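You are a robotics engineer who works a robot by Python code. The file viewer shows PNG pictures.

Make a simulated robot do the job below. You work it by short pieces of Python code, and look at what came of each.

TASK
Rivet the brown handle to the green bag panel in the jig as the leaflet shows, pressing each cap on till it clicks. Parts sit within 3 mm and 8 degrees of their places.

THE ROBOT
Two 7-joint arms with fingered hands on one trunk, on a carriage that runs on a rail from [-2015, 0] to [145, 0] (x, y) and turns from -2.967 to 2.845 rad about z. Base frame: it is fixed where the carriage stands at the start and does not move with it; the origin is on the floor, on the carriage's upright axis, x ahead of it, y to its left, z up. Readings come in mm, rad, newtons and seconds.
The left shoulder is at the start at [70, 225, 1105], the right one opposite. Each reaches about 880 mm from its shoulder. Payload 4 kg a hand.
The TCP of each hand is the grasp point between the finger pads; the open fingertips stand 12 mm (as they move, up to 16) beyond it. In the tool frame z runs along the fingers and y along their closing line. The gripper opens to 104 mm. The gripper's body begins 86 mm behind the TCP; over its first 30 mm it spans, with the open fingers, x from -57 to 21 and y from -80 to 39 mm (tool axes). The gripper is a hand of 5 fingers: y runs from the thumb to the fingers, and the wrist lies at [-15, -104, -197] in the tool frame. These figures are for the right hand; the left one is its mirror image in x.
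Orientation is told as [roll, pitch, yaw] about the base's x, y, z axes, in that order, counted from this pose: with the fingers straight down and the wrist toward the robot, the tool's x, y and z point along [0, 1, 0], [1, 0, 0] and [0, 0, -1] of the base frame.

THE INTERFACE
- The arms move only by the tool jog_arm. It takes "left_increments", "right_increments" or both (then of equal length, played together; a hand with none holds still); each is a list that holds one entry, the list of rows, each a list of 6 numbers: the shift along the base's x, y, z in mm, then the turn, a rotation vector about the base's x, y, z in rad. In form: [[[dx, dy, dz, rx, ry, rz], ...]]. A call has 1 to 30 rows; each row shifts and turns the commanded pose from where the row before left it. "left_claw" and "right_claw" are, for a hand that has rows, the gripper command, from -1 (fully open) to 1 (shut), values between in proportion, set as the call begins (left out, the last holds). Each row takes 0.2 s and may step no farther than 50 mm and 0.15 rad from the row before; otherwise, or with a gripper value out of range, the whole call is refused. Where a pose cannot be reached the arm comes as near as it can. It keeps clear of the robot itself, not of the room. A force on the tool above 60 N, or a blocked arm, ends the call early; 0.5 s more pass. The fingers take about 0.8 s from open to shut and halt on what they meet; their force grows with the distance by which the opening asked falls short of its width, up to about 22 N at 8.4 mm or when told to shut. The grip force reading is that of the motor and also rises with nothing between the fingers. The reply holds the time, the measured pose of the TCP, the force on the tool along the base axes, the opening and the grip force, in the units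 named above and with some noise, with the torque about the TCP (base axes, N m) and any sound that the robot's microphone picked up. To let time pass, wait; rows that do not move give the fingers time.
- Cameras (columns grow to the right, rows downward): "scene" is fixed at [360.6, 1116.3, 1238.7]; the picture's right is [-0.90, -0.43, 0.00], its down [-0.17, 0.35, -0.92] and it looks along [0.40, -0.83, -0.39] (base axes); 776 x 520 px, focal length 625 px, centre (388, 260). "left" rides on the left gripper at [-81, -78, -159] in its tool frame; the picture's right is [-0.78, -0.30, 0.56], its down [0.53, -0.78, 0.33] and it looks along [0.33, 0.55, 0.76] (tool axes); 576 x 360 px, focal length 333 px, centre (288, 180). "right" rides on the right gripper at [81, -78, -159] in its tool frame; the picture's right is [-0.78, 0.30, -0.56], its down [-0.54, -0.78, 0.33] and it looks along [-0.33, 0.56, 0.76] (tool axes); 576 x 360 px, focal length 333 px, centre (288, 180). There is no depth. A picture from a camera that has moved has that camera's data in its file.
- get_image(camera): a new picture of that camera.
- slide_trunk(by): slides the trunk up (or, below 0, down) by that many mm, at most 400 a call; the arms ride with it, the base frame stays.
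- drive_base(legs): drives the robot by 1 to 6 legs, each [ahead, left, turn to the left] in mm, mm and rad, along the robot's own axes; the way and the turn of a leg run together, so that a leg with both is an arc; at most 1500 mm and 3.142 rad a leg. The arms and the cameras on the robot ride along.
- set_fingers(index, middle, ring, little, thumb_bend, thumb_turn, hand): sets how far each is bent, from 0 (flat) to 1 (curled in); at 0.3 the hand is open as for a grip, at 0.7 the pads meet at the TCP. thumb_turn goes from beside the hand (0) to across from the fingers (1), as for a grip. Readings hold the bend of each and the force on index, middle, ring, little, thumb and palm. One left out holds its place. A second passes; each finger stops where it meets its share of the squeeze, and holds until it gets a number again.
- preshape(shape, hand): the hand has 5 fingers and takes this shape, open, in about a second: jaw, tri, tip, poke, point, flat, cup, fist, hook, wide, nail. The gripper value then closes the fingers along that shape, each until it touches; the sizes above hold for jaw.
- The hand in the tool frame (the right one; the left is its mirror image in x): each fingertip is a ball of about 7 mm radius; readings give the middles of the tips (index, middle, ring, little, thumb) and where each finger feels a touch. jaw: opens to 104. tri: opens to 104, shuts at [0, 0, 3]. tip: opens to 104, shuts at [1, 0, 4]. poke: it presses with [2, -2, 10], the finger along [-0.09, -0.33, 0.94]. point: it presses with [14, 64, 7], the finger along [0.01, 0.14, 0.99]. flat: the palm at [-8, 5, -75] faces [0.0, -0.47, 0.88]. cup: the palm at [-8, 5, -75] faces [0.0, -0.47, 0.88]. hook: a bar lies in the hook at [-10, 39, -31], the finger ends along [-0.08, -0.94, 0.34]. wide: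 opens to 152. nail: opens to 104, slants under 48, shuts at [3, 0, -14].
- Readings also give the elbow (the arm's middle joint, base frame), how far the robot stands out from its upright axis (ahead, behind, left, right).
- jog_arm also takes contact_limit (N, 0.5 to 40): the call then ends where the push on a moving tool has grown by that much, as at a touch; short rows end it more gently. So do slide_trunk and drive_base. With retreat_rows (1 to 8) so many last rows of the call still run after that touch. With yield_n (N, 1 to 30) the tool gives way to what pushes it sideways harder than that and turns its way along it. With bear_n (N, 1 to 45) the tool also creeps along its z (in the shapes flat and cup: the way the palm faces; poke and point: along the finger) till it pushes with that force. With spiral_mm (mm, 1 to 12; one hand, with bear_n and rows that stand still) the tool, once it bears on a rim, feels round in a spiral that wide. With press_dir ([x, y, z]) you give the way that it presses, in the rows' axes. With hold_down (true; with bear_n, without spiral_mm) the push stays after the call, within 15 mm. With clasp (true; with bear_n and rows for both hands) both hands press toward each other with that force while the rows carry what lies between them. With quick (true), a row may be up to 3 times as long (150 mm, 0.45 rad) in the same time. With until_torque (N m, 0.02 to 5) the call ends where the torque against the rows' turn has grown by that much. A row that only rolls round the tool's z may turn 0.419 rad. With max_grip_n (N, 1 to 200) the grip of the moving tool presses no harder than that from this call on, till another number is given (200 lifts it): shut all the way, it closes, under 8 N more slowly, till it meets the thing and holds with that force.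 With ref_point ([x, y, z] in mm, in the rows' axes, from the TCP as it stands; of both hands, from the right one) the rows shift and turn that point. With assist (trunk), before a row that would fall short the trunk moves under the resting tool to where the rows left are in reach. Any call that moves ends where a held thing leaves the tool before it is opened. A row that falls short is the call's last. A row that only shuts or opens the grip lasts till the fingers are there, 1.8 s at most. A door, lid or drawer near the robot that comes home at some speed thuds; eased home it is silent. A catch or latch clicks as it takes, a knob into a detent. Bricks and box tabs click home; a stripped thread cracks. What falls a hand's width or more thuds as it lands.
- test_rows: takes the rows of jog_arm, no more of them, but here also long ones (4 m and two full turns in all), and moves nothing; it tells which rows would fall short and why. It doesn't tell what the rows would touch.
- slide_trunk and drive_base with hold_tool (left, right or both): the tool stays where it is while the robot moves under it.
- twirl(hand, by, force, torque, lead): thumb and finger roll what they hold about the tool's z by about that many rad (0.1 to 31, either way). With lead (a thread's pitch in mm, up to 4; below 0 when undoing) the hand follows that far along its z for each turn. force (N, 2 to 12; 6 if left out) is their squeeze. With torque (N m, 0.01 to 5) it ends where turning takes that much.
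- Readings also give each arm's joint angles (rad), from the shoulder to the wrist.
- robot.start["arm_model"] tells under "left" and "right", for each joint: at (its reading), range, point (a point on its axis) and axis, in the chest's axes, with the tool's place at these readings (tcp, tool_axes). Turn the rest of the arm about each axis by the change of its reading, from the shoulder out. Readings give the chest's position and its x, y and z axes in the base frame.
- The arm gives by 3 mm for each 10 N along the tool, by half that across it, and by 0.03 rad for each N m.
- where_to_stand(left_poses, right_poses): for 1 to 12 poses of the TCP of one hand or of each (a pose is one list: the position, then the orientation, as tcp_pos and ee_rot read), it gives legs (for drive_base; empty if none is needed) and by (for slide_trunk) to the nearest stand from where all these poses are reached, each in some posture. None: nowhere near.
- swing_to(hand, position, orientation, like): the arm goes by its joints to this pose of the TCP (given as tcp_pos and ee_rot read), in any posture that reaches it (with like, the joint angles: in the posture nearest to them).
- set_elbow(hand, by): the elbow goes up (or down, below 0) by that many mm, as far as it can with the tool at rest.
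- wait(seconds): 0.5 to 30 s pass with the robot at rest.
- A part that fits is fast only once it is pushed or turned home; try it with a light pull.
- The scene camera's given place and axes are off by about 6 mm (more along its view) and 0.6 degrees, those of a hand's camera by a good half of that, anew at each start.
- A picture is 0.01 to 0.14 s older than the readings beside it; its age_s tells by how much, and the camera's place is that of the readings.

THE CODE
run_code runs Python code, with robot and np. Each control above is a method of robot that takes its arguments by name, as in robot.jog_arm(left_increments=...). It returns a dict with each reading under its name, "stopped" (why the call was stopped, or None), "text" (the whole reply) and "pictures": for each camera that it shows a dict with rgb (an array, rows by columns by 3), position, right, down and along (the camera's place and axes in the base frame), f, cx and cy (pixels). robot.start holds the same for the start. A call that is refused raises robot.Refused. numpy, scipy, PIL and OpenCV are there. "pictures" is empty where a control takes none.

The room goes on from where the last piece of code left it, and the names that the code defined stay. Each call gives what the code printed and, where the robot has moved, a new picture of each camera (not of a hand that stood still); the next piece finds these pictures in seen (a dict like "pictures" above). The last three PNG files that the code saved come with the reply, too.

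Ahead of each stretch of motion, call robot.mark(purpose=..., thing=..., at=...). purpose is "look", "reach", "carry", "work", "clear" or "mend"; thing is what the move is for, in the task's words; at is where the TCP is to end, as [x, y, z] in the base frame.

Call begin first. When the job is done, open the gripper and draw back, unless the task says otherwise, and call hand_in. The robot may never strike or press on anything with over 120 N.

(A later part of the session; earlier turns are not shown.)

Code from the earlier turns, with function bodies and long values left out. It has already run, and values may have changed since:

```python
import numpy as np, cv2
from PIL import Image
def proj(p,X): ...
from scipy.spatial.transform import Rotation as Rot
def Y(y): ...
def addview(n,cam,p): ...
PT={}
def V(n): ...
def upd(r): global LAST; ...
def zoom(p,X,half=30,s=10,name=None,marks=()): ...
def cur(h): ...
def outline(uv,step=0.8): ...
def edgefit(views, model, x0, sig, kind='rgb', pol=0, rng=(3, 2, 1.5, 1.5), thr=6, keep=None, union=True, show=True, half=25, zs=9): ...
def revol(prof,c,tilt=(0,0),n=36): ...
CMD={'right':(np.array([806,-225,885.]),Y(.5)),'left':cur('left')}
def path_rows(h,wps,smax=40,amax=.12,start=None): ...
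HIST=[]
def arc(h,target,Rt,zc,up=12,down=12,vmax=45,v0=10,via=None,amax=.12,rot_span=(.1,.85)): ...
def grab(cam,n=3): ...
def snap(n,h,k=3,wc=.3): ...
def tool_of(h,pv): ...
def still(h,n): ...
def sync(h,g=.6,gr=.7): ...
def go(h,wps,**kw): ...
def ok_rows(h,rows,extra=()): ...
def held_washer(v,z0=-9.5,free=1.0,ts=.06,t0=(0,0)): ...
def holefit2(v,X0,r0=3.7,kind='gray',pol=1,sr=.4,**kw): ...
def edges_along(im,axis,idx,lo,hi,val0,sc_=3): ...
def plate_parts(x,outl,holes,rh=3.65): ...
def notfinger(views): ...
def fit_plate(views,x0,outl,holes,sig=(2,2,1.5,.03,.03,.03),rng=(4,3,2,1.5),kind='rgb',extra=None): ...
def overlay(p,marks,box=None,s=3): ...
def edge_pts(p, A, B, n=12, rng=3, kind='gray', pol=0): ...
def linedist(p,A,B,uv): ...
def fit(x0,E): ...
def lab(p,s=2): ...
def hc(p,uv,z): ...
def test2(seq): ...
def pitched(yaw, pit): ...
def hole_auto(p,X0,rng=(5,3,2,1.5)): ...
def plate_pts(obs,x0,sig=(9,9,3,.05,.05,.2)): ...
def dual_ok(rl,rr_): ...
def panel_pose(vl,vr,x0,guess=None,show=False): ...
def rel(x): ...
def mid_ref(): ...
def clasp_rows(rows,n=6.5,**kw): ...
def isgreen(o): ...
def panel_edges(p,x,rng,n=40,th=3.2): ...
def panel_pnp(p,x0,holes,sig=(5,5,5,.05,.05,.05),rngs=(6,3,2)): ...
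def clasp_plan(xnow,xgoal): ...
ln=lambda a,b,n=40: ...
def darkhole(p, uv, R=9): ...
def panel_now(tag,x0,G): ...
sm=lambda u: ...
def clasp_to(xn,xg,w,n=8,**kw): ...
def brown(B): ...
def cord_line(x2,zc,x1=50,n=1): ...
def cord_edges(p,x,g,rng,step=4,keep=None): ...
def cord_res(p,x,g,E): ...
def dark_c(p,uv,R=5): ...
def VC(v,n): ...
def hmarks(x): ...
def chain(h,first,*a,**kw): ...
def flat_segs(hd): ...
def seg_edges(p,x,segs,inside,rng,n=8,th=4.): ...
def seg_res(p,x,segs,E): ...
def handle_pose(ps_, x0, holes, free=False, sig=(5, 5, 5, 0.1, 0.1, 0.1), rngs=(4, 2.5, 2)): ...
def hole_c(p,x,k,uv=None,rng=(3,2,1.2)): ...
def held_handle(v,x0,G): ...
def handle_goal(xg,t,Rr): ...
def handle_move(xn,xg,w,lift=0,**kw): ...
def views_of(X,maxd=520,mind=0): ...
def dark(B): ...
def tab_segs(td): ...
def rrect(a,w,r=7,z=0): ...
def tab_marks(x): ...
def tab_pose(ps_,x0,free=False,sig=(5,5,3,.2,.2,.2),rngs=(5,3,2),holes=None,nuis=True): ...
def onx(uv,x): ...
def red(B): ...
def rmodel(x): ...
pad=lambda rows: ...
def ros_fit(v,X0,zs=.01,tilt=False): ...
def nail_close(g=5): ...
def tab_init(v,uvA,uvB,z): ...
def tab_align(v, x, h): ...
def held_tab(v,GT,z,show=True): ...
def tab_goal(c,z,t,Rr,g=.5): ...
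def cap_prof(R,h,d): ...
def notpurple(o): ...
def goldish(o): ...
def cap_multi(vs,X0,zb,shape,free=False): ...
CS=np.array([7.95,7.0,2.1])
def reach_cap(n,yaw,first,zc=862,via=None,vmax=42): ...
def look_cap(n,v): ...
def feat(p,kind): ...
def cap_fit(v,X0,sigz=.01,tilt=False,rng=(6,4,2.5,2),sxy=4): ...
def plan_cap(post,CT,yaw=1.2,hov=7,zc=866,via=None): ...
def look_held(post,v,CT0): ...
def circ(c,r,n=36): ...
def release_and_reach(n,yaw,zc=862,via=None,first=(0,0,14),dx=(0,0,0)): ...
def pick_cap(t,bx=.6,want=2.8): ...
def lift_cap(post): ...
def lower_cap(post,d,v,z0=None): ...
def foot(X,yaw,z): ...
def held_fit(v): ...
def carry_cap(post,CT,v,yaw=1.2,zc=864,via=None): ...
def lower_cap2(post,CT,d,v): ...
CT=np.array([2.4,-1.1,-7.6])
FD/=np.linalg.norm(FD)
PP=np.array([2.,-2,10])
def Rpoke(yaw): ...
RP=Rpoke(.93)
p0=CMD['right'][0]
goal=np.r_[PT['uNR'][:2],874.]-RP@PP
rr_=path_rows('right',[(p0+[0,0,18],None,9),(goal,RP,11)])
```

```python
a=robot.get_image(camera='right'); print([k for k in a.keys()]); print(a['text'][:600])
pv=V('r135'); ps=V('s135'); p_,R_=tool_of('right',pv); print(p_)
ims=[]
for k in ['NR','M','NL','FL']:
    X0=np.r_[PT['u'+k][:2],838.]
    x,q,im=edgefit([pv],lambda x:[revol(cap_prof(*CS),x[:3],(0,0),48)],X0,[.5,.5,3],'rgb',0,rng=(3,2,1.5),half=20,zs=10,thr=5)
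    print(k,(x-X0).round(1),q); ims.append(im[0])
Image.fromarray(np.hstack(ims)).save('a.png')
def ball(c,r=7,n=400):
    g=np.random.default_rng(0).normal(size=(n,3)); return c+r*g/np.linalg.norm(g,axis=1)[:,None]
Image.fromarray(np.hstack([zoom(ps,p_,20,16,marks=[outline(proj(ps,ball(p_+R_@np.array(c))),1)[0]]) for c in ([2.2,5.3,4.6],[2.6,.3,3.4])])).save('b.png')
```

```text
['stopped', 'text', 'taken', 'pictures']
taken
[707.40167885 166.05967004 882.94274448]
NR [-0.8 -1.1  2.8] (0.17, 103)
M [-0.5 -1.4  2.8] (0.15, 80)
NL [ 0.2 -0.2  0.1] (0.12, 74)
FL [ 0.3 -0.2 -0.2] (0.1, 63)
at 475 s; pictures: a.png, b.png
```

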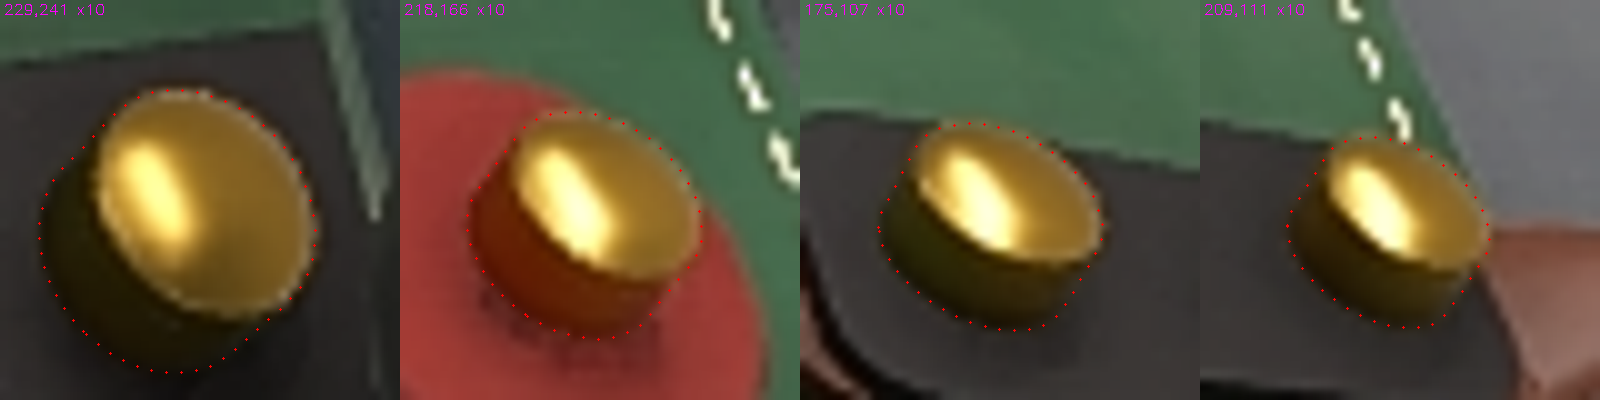

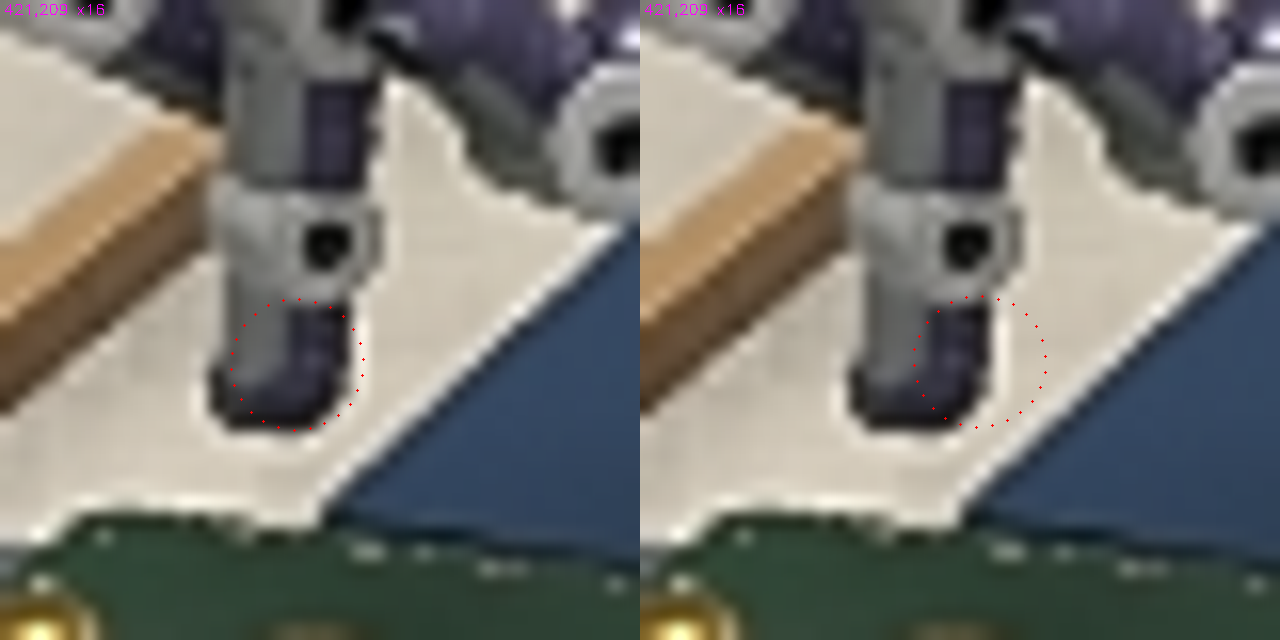

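```python
FT=np.array([2.2,6.,4.8]); sync('right')
def poke_goal(k,z,Rt=None): 
    Rt=RP if Rt is None else Rt
    return np.r_[PT['u'+k][:2],z+7]-Rt@FT
goal=poke_goal('NR',852.5)
rr_=path_rows('right',[(goal,RP,8)])
print(goal,ok_rows('right',rr_[0],[[0,0,-14,0,0,0]]))
r=go('right',rr_,contact_limit=4)
p_,R_=cur('right'); print(r['right_fingertips'][0],(p_+R_@np.array(r['right_fingertips'][0])).round(1),PT['uNR'].round(1),r['right_elbow'])
addview('s136','scene',grab('scene',3)); ps=V('s136')
Image.fromarray(zoom(ps,PT['uNR']+[0,0,10],24,16,marks=[outline(proj(ps,ball(p_+R_@FT)),1)[0],outline(proj(ps,revol(cap_prof(*CS),np.r_[PT['uNR'][:2],838.5])),1)[0]])).save('a.png')
```

```text
[705.48983773 162.62852311 861.83330011] True
t 476.3 right pos [705.8, 162.7, 859.7] rot [0.096, -0.33, 0.912] F [-1.1, -0.3, 0.1] T [0.01, -0.03, -0.01] w 0.0 ff [0.0, 0.1, 0.1, 0.0, 0.1, 0.1]
   > right joints allow a turn about the tool's z of: [1.396, -3.491]
   meas-cmd [ 0.3  0.1 -2.1] [-0.005  0.004 -0.002]
[2.7, 0.1, 3.3] [704.1 165.4 856.9] [707.8 169.9 842.1] [552.4, -280.4, 904.3]
at 476 s; pictures: scene, right, a.png
```

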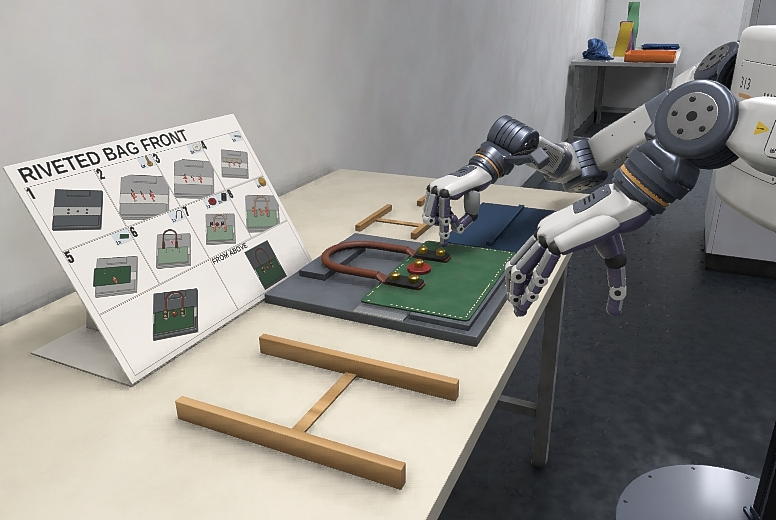

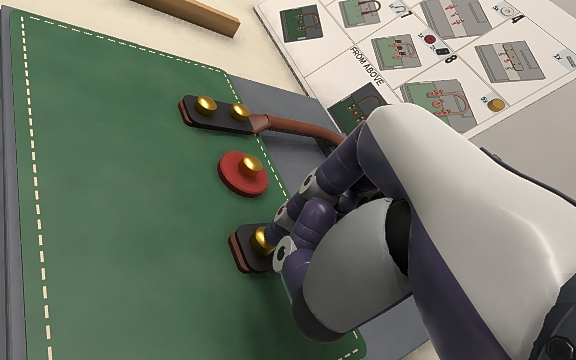

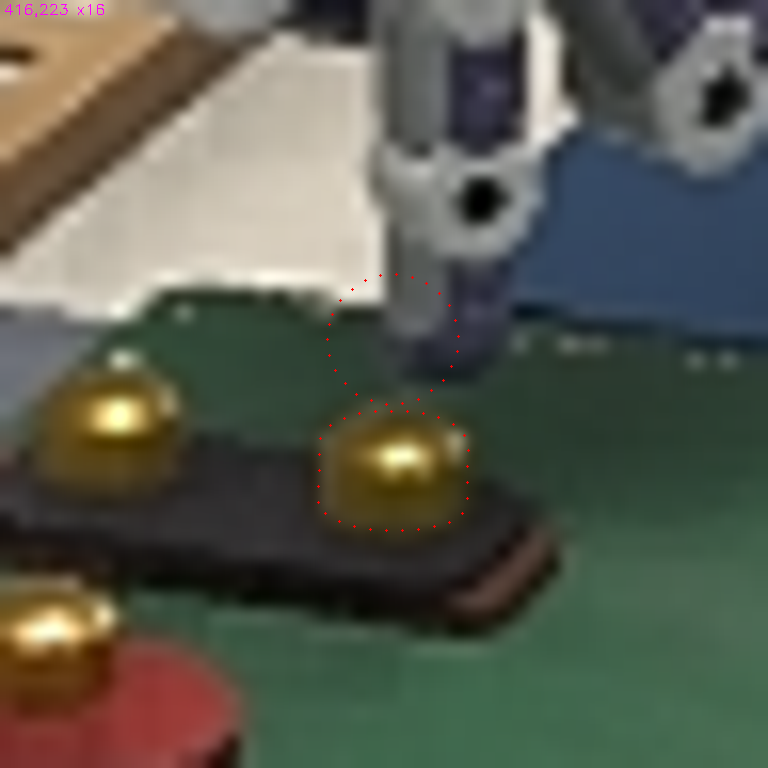

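```python
FT=np.array([2.6,.2,3.3]); sync('right')
def heard(r): return [l for l in r['text'].split('\n') if not l.startswith(('left_','right_','time_s','trunk','robot x','stands','chest','right joints','left joints'))]
def tipnow(r):
    p_,R_=cur('right'); return p_+R_@np.array(r['right_fingertips'][0])
def prt(n,r): print(n,'tip',tipnow(r).round(1),'F',r['right_force'],'ff',r['right_finger forces'],'ft',r['right_fingertips'][0],r.get('right_touch'),heard(r))
g=poke_goal('NR',850.)
robot.mark(purpose='work',thing='gold cap',at=[float(a) for a in g-[0,0,4.5]])
r=go('right',[(g,RP,4),(g-[0,0,5],RP,1.7)],contact_limit=2.5,quiet=True); prt('touch',r)
e=np.linalg.norm(tipnow(r)[:2]-PT['uNR'][:2]); print(e)
if e<2.5:
    r=go('right',still('right',5),bear_n=15,quiet=True); prt('15N',r)
addview('s137','scene',grab('scene',3)); ps=V('s137'); snap('r137','right')
Image.fromarray(np.hstack([zoom(ps,PT['uNR']+[0,0,10],24,16),zoom(V('r137'),PT['uNR'],48,8)])).save('a.png')
```

```text
touch tip [706.9 170.  853.7] F [-0.1, 0.8, 1.6] ff [1.5, 0.0, 0.0, 0.0, 0.0, 0.1] ft [1.7, 0.3, 2.7] [[1.9, -1.8, 8.8], None, None, None, None] ["stopped in row 5 (right hand): the force on the tool changed by as much as was asked; the commanded pose now lies on the row's line, as far along as the tool got"]
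0.8354561566703237
15N tip [708.4 169.5 852.3] F [-0.5, -0.7, 14.1] ff [12.7, 0.0, 0.0, 0.1, 0.1, 0.0] ft [1.7, 0.3, 2.7] [[-0.1, 2.4, 8.5], None, None, None, None] ['heard: snap']
at 480 s; pictures: scene, right, a.png
```

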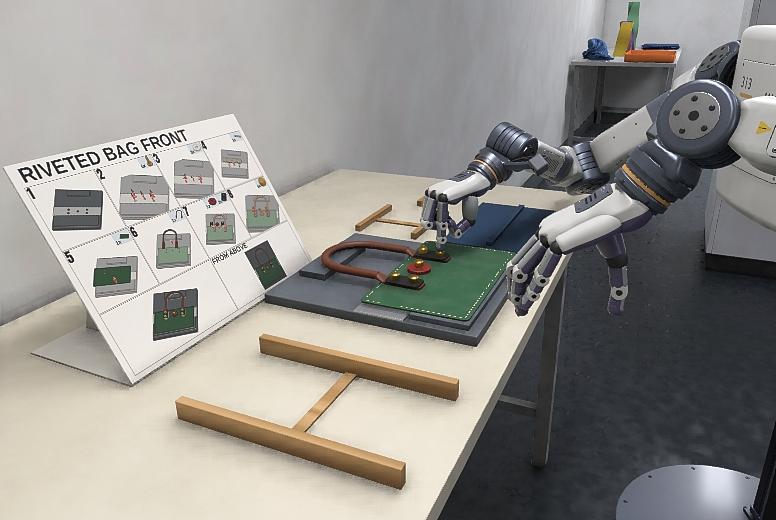

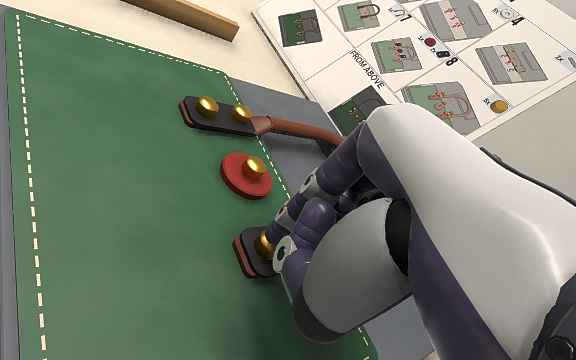

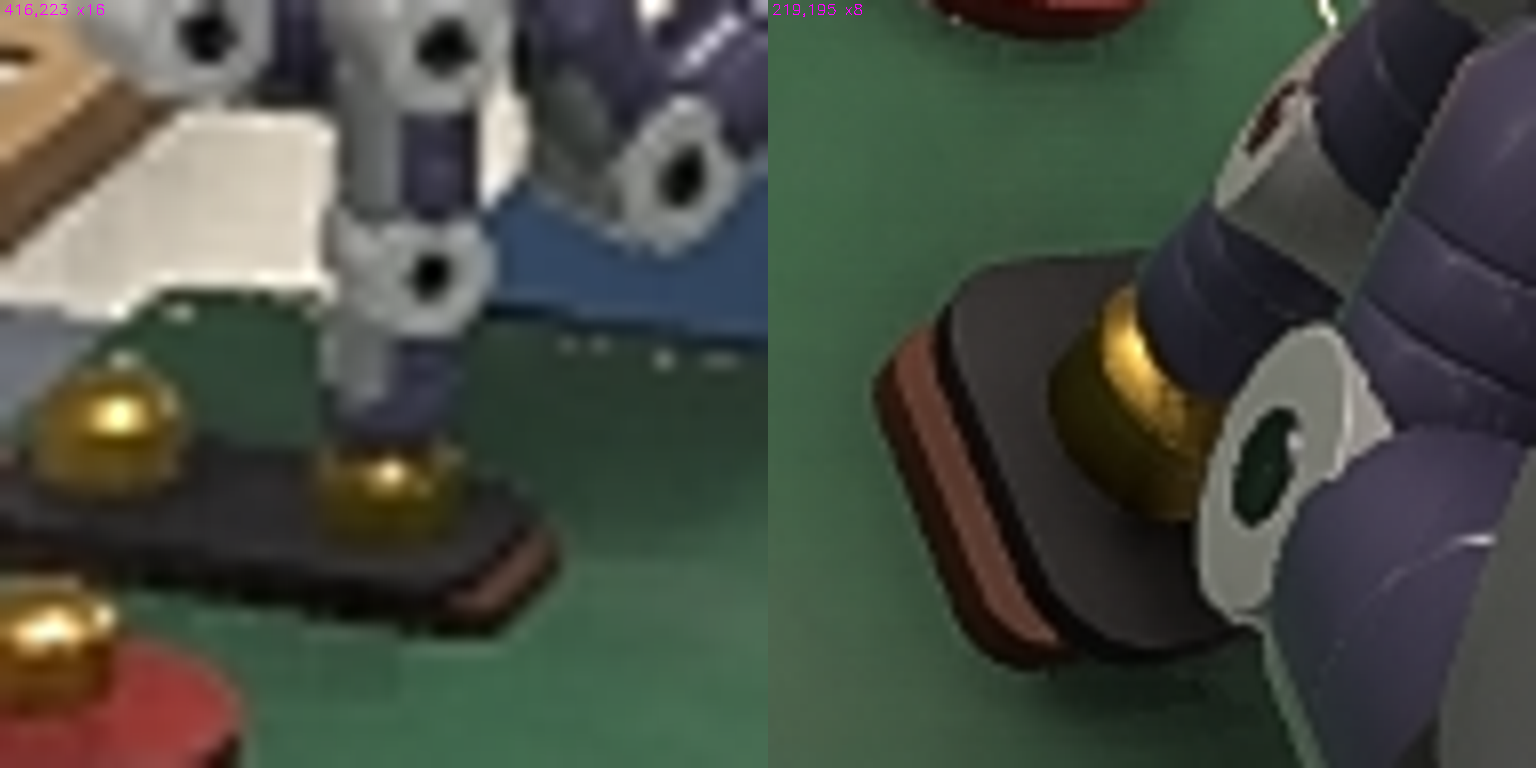

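```python
SN={'NR':True}
def press_cap(k,v,F=15):
    p0=CMD['right'][0]; g=poke_goal(k,850.5)
    robot.mark(purpose='reach',thing='gold cap',at=[float(a) for a in g-[0,0,3.5]])
    rr_=arc('right',g,RP,g[2]+9,up=5,down=3,vmax=28,v0=8)
    if not ok_rows('right',rr_[0],[[0,0,-10,0,0,0]]): return None
    r=go('right',rr_,quiet=True); prt('over',r); print('elbow',r['right_elbow'])
    if r['stopped']: return r
    p_,R_=cur('right'); tip=p_+R_@FT; e=np.r_[PT['u'+k][:2]-tip[:2],0]; e*=.8*(np.linalg.norm(e)>1)
    dz=tip[2]-853.7; g=CMD['right'][0]+e
    robot.mark(purpose='work',thing='gold cap',at=[float(a) for a in g-[0,0,dz+1.5]])
    r=go('right',[(g-[0,0,max(dz-2.5,0.3)],RP,4),(g-[0,0,dz+2.5],RP,1.7)],contact_limit=2.5,quiet=True); prt('touch',r)
    e=np.linalg.norm(tipnow(r)[:2]-PT['u'+k][:2])
    if e<3:
        r=go('right',still('right',5),bear_n=F,quiet=True); prt('%dN'%F,r); SN[k]='snap' in r['text'] or 'click' in r['text']
    addview('s'+v,'scene',grab('scene',3)); ps=V('s'+v); snap('r'+v,'right')
    Image.fromarray(np.hstack([zoom(ps,PT['u'+k]+[0,0,10],24,16),zoom(V('r'+v),PT['u'+k],48,8)])).save('a.png')
    return r
r=press_cap('FR','138'); print(SN)
```

```text
over tip [738.2 171.1 852. ] F [-2.6, 0.5, 7.4] ff [7.0, 0.0, 0.1, 0.0, 0.0, 0.0] ft [3.4, -0.1, 3.4] [[-1.0, 1.6, 9.7], None, None, None, None] ['heard: snap']
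elbow [562.2, -266.1, 914.0]
touch tip [740.5 168.3 852.3] F [-1.7, 0.3, 1.3] ff [1.7, 0.0, 0.0, 0.0, 0.0, 0.0] ft [1.4, -1.1, 3.0] [[0.7, -2.6, 8.4], None, None, None, None] ["stopped in row 2 (right hand): the force on the tool changed by as much as was asked; the commanded pose now lies on the row's line, as far along as the tool got"]
15N tip [742.4 169.7 850.7] F [-1.4, 0.8, 14.4] ff [13.8, 0.0, 0.1, 0.0, 0.0, 0.0] ft [2.2, 1.7, 3.9] [[0.6, 3.0, 9.4], None, None, None, None] []
{'NR': True, 'FR': False}
at 484 s; pictures: scene, right, a.png
```

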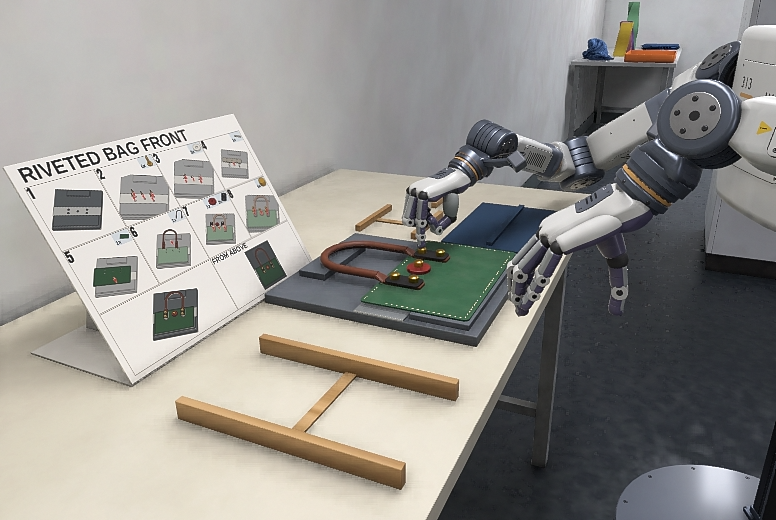

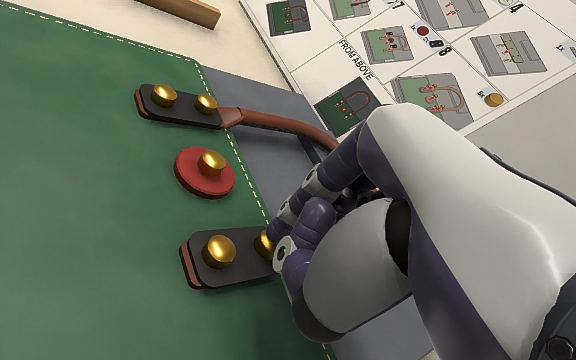

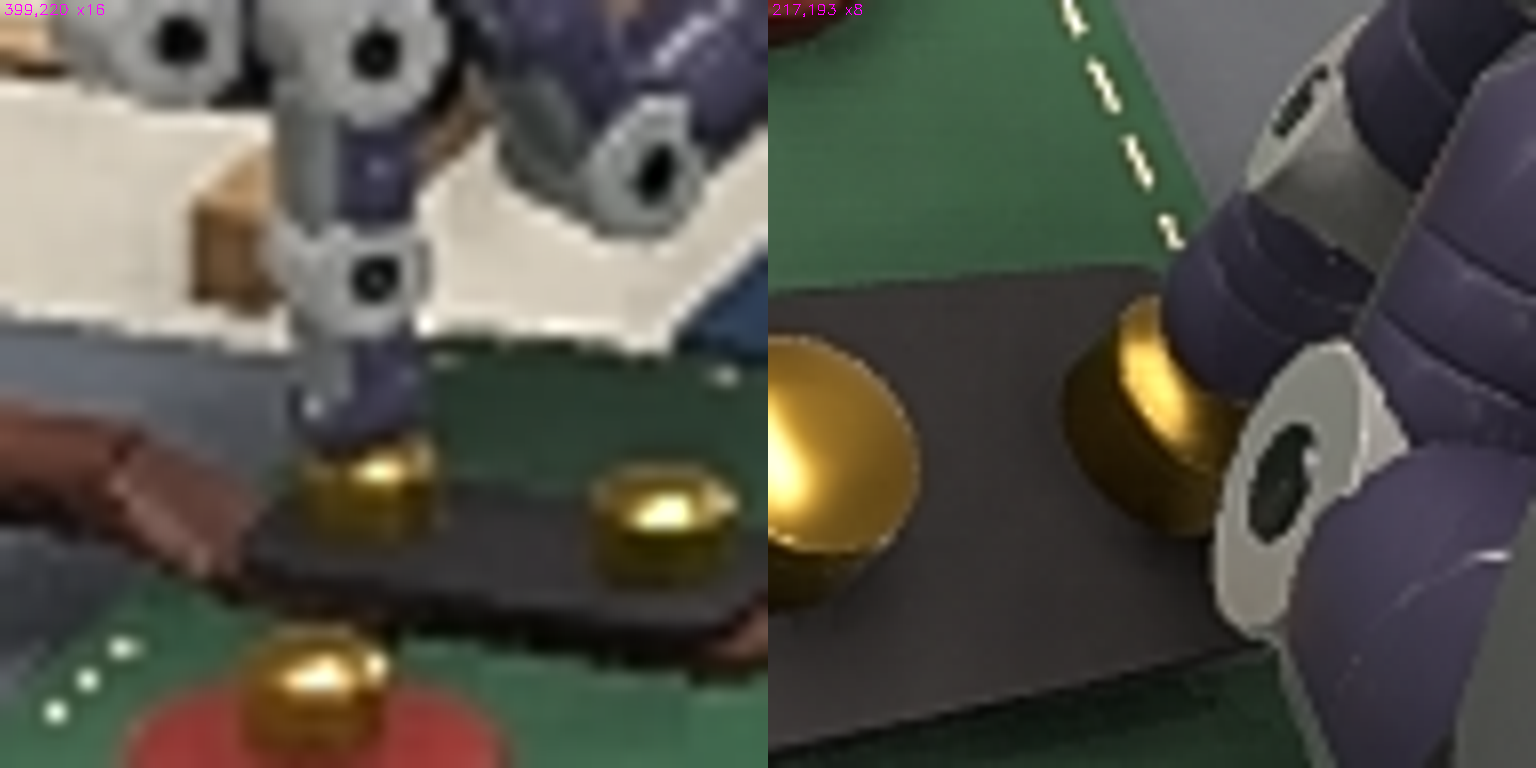

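```python
SN['FR']=True
def unload(F=14.4):
    p,Rc=cur('right'); CMD['right']=(p-[0,0,.42*F],RP)
def press_cap(k,v,F=15):
    unload(); p0=CMD['right'][0]; g=poke_goal(k,851.)
    robot.mark(purpose='reach',thing='gold cap',at=[float(a) for a in g-[0,0,4]])
    rr_=arc('right',g,RP,g[2]+9,up=12,down=3,vmax=28,v0=9)
    if not ok_rows('right',rr_[0],[[0,0,-10,0,0,0]]): return None
    r=go('right',rr_,quiet=True); prt('over',r); print('elbow',r['right_elbow'])
    if r['stopped']: return r
    p_,R_=cur('right'); tip=p_+R_@FT; e=np.r_[PT['u'+k][:2]-tip[:2],0]; e*=.8*(np.linalg.norm(e)>1)
    dz=tip[2]-853.7; g=CMD['right'][0]+e
    robot.mark(purpose='work',thing='gold cap',at=[float(a) for a in g-[0,0,dz+1.5]])
    r=go('right',[(g-[0,0,max(dz-2.5,0.3)],RP,4),(g-[0,0,dz+2.5],RP,1.7)],contact_limit=2.5,quiet=True); prt('touch',r); sn='snap' in r['text']
    e=np.linalg.norm(tipnow(r)[:2]-PT['u'+k][:2])
    if e<3.2:
        r=go('right',still('right',5),bear_n=F,quiet=True); prt('%dN'%F,r); SN[k]=sn or 'snap' in r['text'] or 'click' in r['text']
    addview('s'+v,'scene',grab('scene',3)); ps=V('s'+v); snap('r'+v,'right')
    Image.fromarray(np.hstack([zoom(ps,PT['u'+k]+[0,0,10],24,16),zoom(V('r'+v),PT['u'+k],48,8)])).save('a.png')
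    return r
r=press_cap('M','139'); print(SN)
```

```text
over tip [724.6 232.8 855.4] F [0.6, 0.0, 0.1] ff [0.3, 0.1, 0.0, 0.0, 0.1, 0.0] ft [2.3, 1.2, 2.1] [[1.3, -1.4, 9.4], None, None, None, None] []
elbow [567.5, -208.3, 904.5]
touch tip [724.1 229.9 856.1] F [-0.7, 0.9, 1.5] ff [1.4, 0.0, 0.1, 0.0, 0.0, 0.0] ft [2.3, 1.2, 2.1] [[1.8, -0.9, 9.3], None, None, None, None] ["stopped in row 3 (right hand): the force on the tool changed by as much as was asked; the commanded pose now lies on the row's line, as far along as the tool got"]
15N tip [725.1 231.  849.5] F [0.6, 1.0, 13.1] ff [13.4, 0.0, 0.0, 0.0, 0.0, 0.0] ft [1.4, 1.8, 4.3] [[1.5, 1.9, 8.4], None, None, None, None] ['heard: snap']
{'NR': True, 'FR': True, 'M': True}
at 488 s; pictures: scene, right, a.png
```

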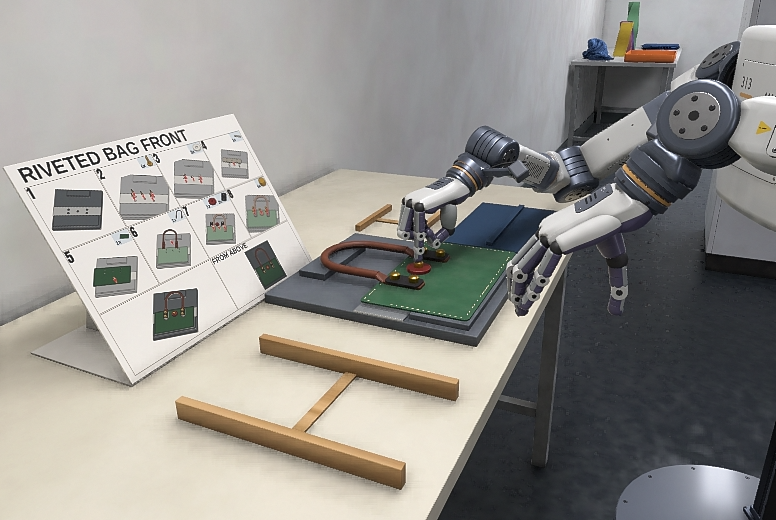

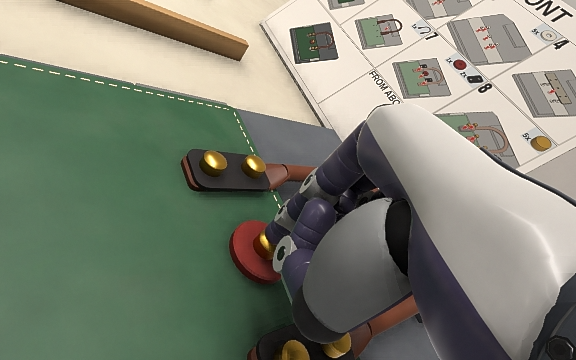

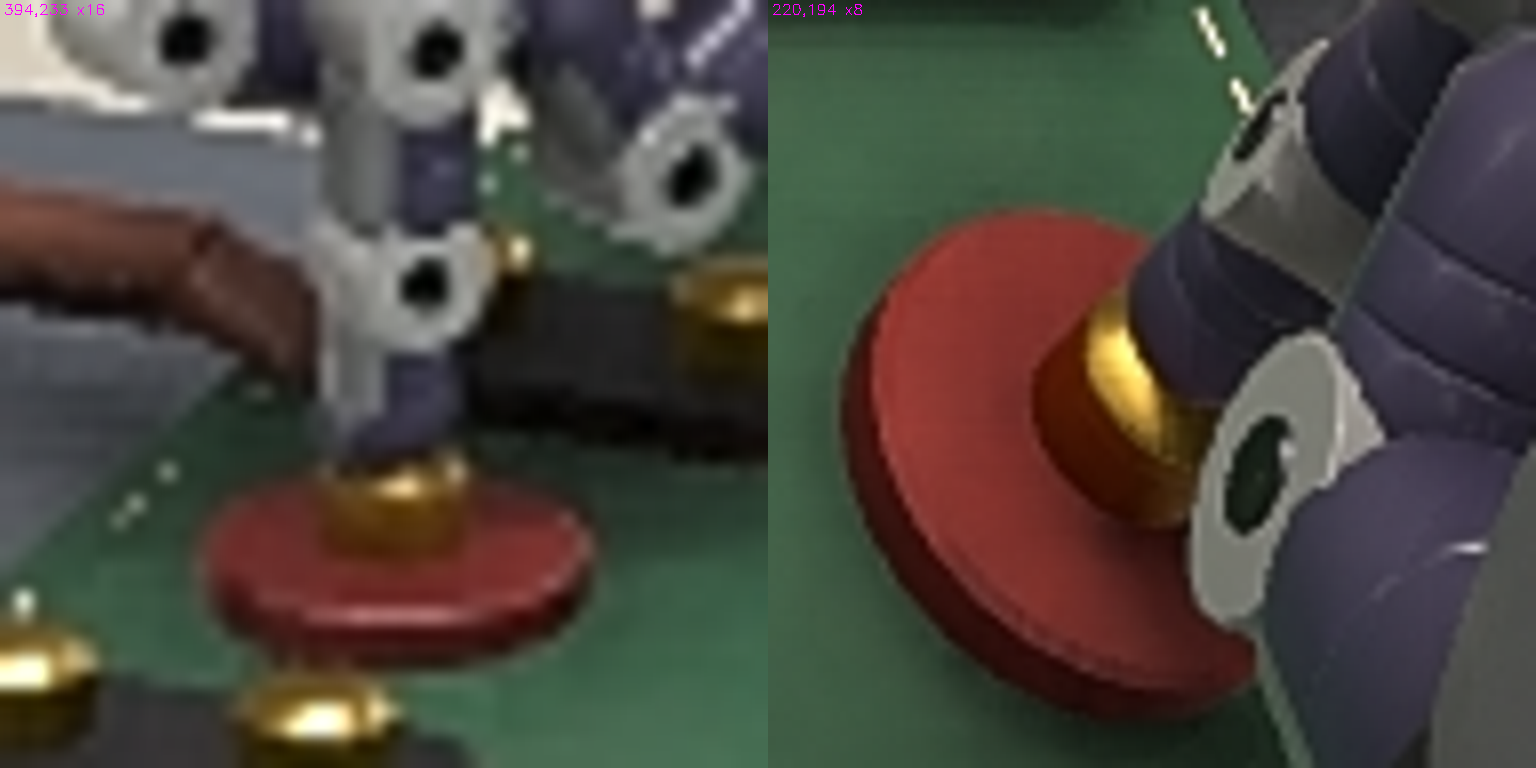

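```python
def unload(F=14.4):
    p,Rc=cur('right'); CMD['right']=(p-[0,0,8.],RP)
r=press_cap('FL','140'); print(SN)
import shutil; shutil.copy('a.png','b.png')
if SN.get('FL'):
    r=press_cap('NL','141'); print(SN)
```

```text
over tip [737.6 285.5 856.7] F [-0.5, -0.4, -0.4] ff [0.1, 0.0, 0.0, 0.1, 0.0, 0.1] ft [2.8, -3.7, 2.1] None []
elbow [576.0, -148.0, 913.5]
touch tip [738.9 288.5 853.3] F [0.4, -0.3, 3.4] ff [2.1, 0.0, 0.0, 0.0, 0.0, 0.0] ft [2.9, -0.8, 2.5] [[1.3, -1.3, 9.9], None, None, None, None] []
15N tip [742.  290.1 852.4] F [-0.1, -2.3, 13.4] ff [13.5, 0.1, 0.0, 0.0, 0.1, 0.0] ft [1.7, 1.2, 2.2] [[2.3, 3.0, 8.7], None, None, None, None] []
{'NR': True, 'FR': True, 'M': True, 'FL': False}
at 492 s; pictures: scene, right, a.png, b.png
```

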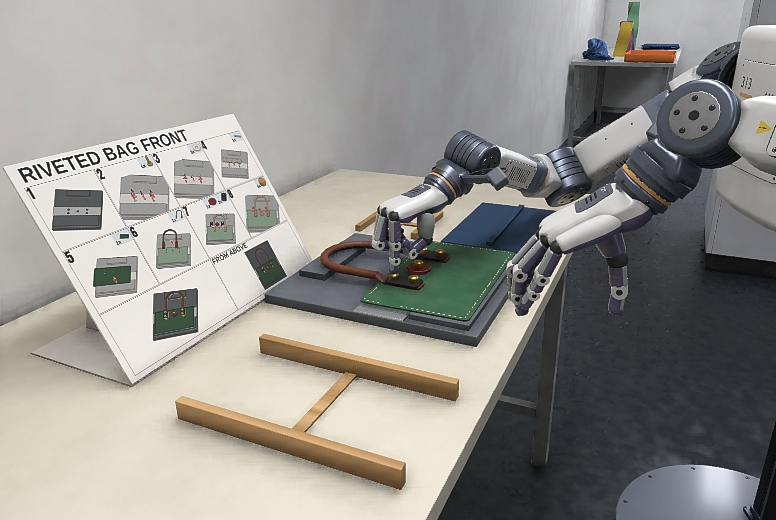

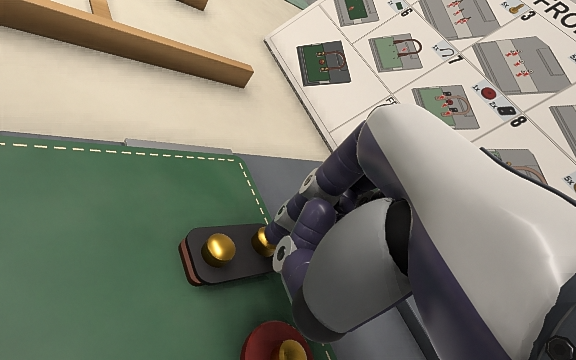

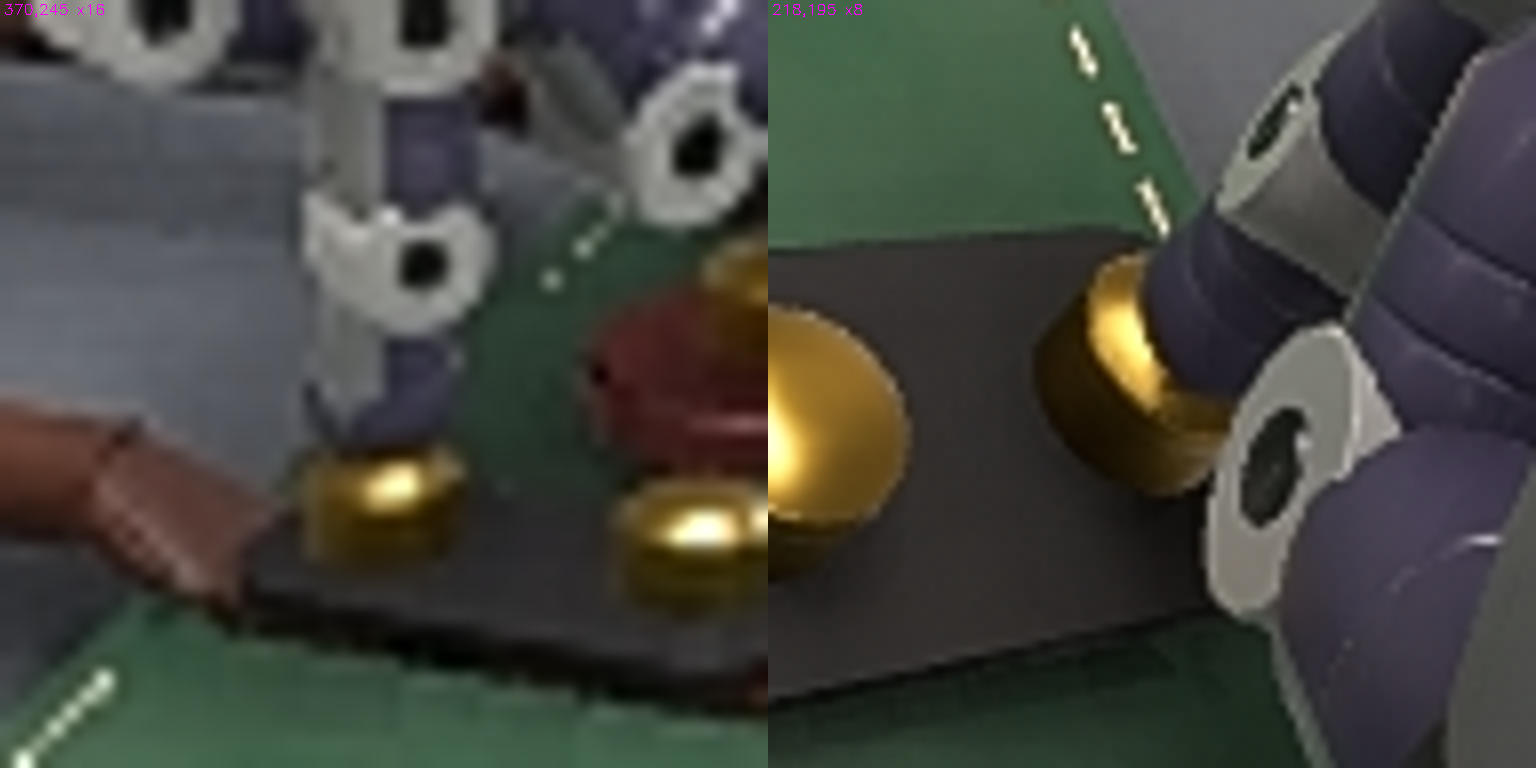

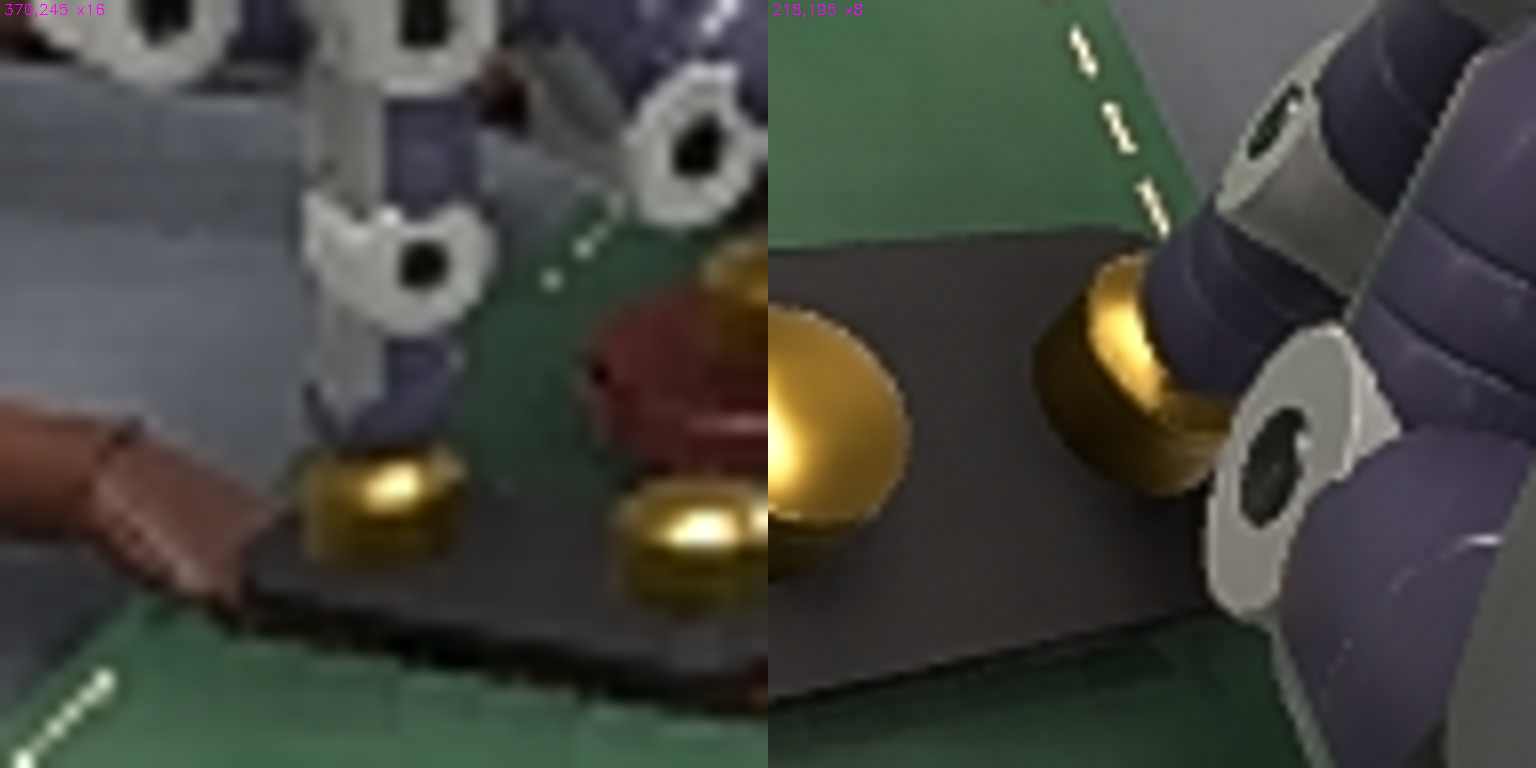

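```python
for h,e,d in HIST[-75:]:
    ex={k:v for k,v in d.items() if not k.startswith(('left','right','trunk','robot','stands','chest','time','stopped'))}
    if ex: print(d.get('time_s'),d.get('right_tcp_pos'),ex)
print(list(HIST[-1][2].keys()))
ims=[]
for v in ['s135','s139','s140']:
    ims.append(np.array(Image.fromarray(V(v)['rgb']).crop((382,236,458,296)).resize((76*8,60*8),Image.BICUBIC)))
Image.fromarray(np.hstack(ims)).save('a.png')
```

```text
420.6 [740.9, 291.1, 829.0] {'heard': 'snap'}
453.9 [712.8, 289.9, 830.6] {'heard': 'snap'}
479.5 [709.2, 167.4, 854.6] {'heard': 'snap'}
480.9 [740.6, 168.1, 854.9] {'heard': 'snap'}
487.9 [724.7, 227.5, 852.8] {'heard': 'snap'}
['stopped', 'time_s', 'left_tcp_pos', 'left_ee_rot', 'left_force', 'left_mean force', 'left_torque', 'left_width', 'left_grasp_force', 'left_shape', 'left_bend', 'left_finger forces', 'left_fingertips', 'left_joint angles', 'left_elbow', 'right_tcp_pos', 'right_ee_rot', 'right_force', 'right_mean force', 'right_torque', 'right_width', 'right_grasp_force', 'right_shape', 'right_bend', 'right_finger forces', 'right_fingertips', 'right_touch', 'right_joint angles', 'right_elbow', "right joints allow a turn about the tool's z of", 'trunk travel left (down, up)', 'robot x, y, heading', 'stands out', 'chest position', 'chest axes']
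at 492 s; pictures: a.png
```

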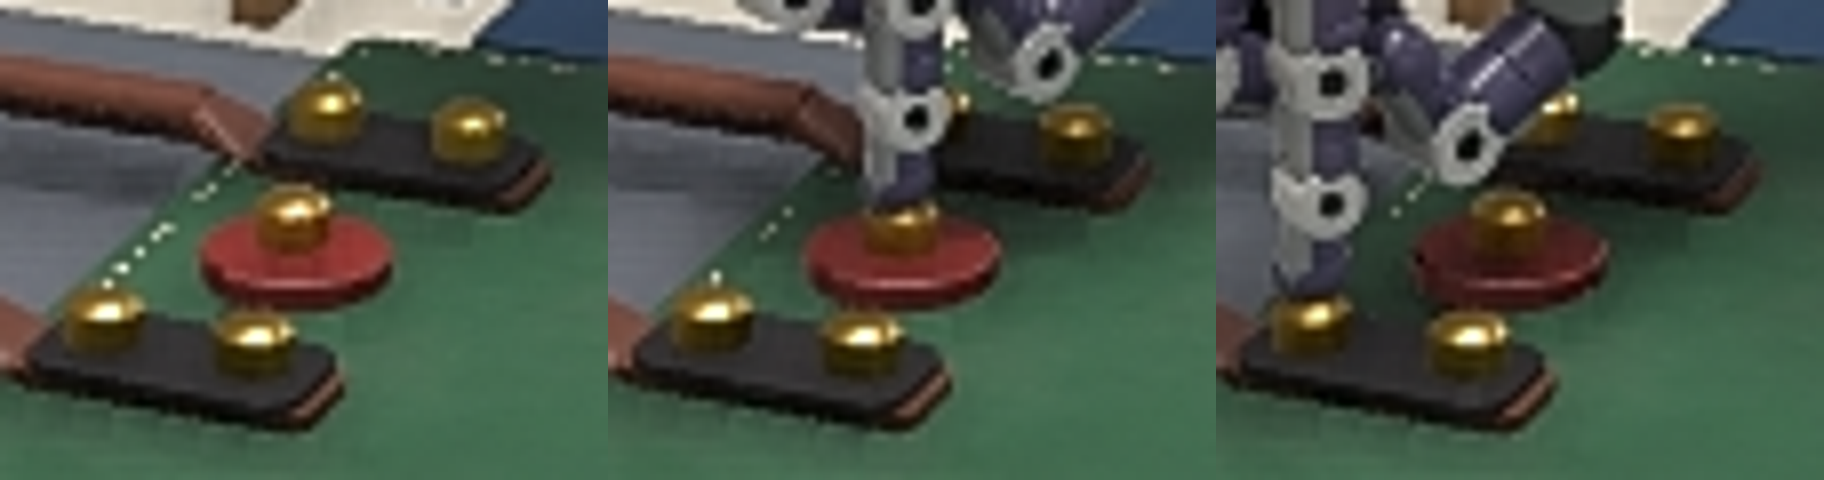

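```python
SN['FL']=True
r=press_cap('NL','141')
```

```text
over tip [708.5 288.8 857. ] F [-0.5, 0.6, 0.0] ff [0.0, 0.1, 0.1, 0.1, 0.1, 0.0] ft [2.0, -0.9, 1.7] None []
elbow [564.2, -150.8, 902.5]
touch tip [707.4 288.1 852.6] F [0.6, 0.4, 1.9] ff [1.5, 0.1, 0.1, 0.0, 0.1, 0.0] ft [1.8, -0.6, 2.7] [[1.5, -2.5, 8.3], None, None, None, None] []
15N tip [708.5 289.7 852. ] F [0.9, 0.1, 15.0] ff [14.4, 0.0, 0.0, 0.0, 0.0, 0.0] ft [2.4, 1.9, 2.8] [[1.9, 3.9, 11.1], None, None, None, None] []
at 497 s; pictures: scene, right, a.png
```

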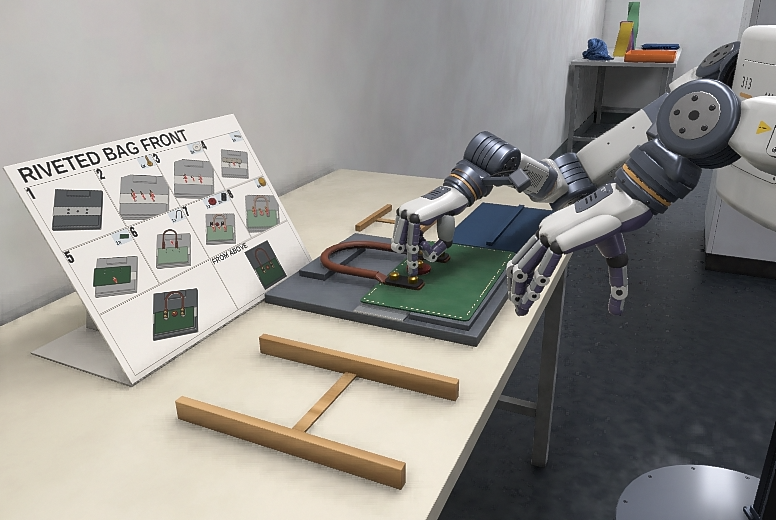

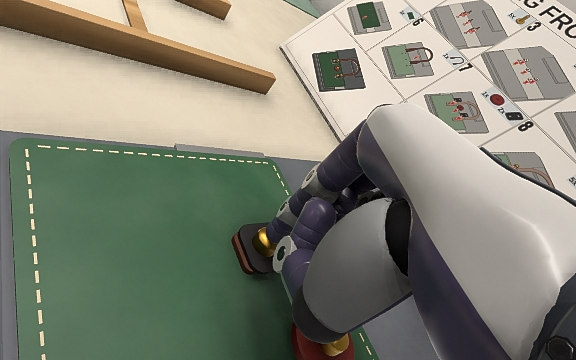

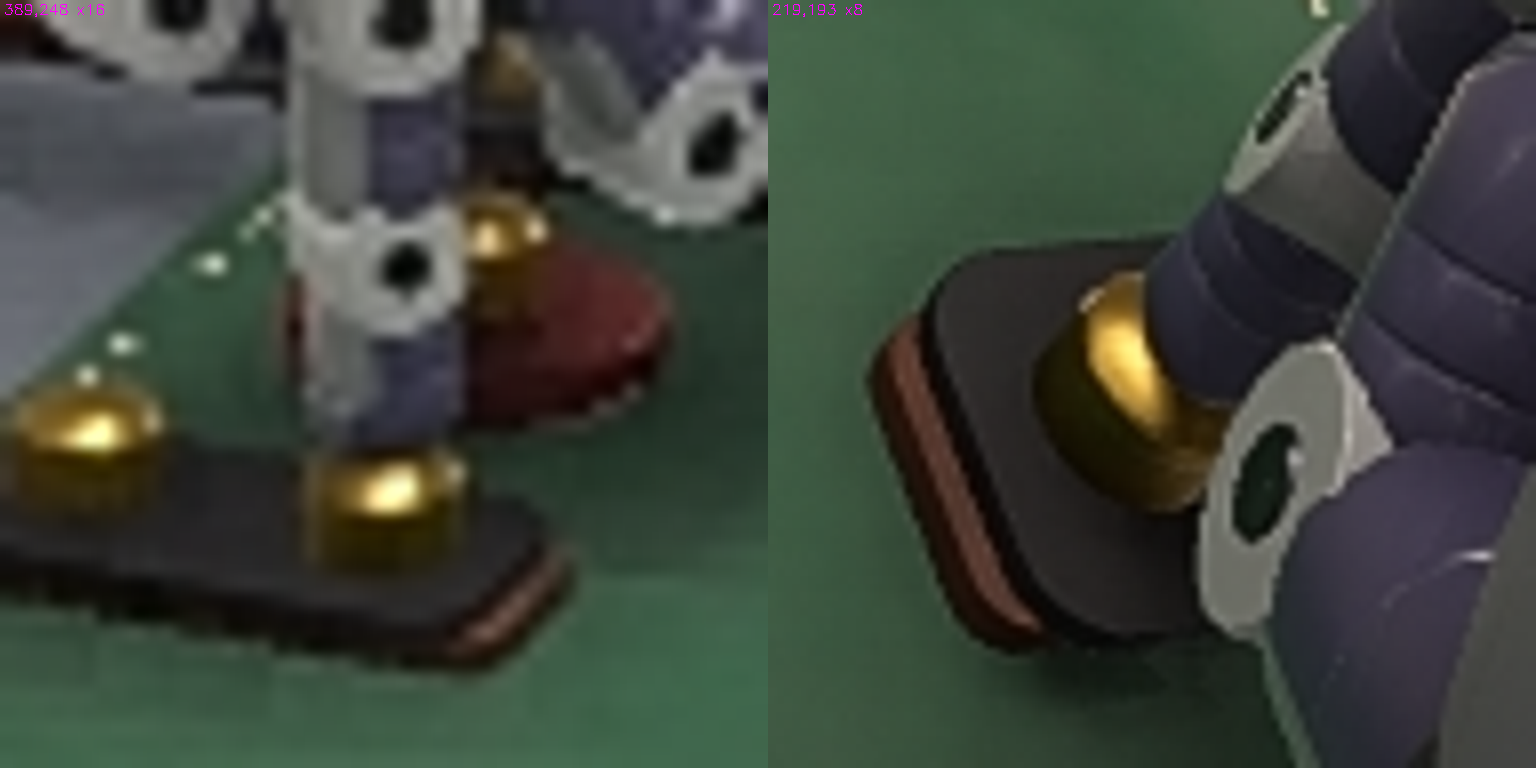

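```python
unload(); goal=np.array([700.,60,945])
rr_=arc('right',goal,Y(1.15),945,up=22,down=0,vmax=38,v0=12,rot_span=(.3,.95))
print(len(rr_[0]),np.round(CMD['right'][0]+np.cumsum(np.array(rr_[0])[:,:3],0)))
if ok_rows('right',rr_[0]):
    robot.mark(purpose='clear',thing='gold cap',at=[float(a) for a in goal])
    r=go('right',rr_); print(heard(r))
    r=upd(robot.preshape(shape='jaw',hand='right')); print(r['right_width'],r['right_shape'],heard(r))
    snap('r142','right'); addview('s142','scene',grab('scene',4))
    Image.fromarray(V('r142')['rgb']).resize((1728,1080),Image.BICUBIC).save('b.png')
    Image.fromarray(V('s142')['rgb']).crop((250,215,550,360)).resize((1800,870),Image.BICUBIC).save('a.png')
```

```text
11 [[709. 286. 857.]
 [709. 286. 876.]
 [709. 282. 904.]
 [708. 261. 933.]
 [707. 227. 944.]
 [705. 191. 945.]
 [704. 155. 945.]
 [702. 119. 945.]
 [701.  90. 945.]
 [700.  71. 945.]
 [700.  60. 945.]]
t 499.2 right pos [700.7, 59.2, 943.4] rot [0.004, 0.011, 1.148] F [-1.2, -0.4, -0.6] T [-0.01, 0.04, 0.01] w 0.0 ff [0.1, 0.1, 0.0, 0.1, 0.1, 0.0]
   > right joints allow a turn about the tool's z of: [2.967, -3.142]
   meas-cmd [ 0.7 -0.8 -1.6] [-0.008  0.008 -0.002]
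[]
95.8 jaw []
at 501 s; pictures: scene, right, b.png, a.png
```

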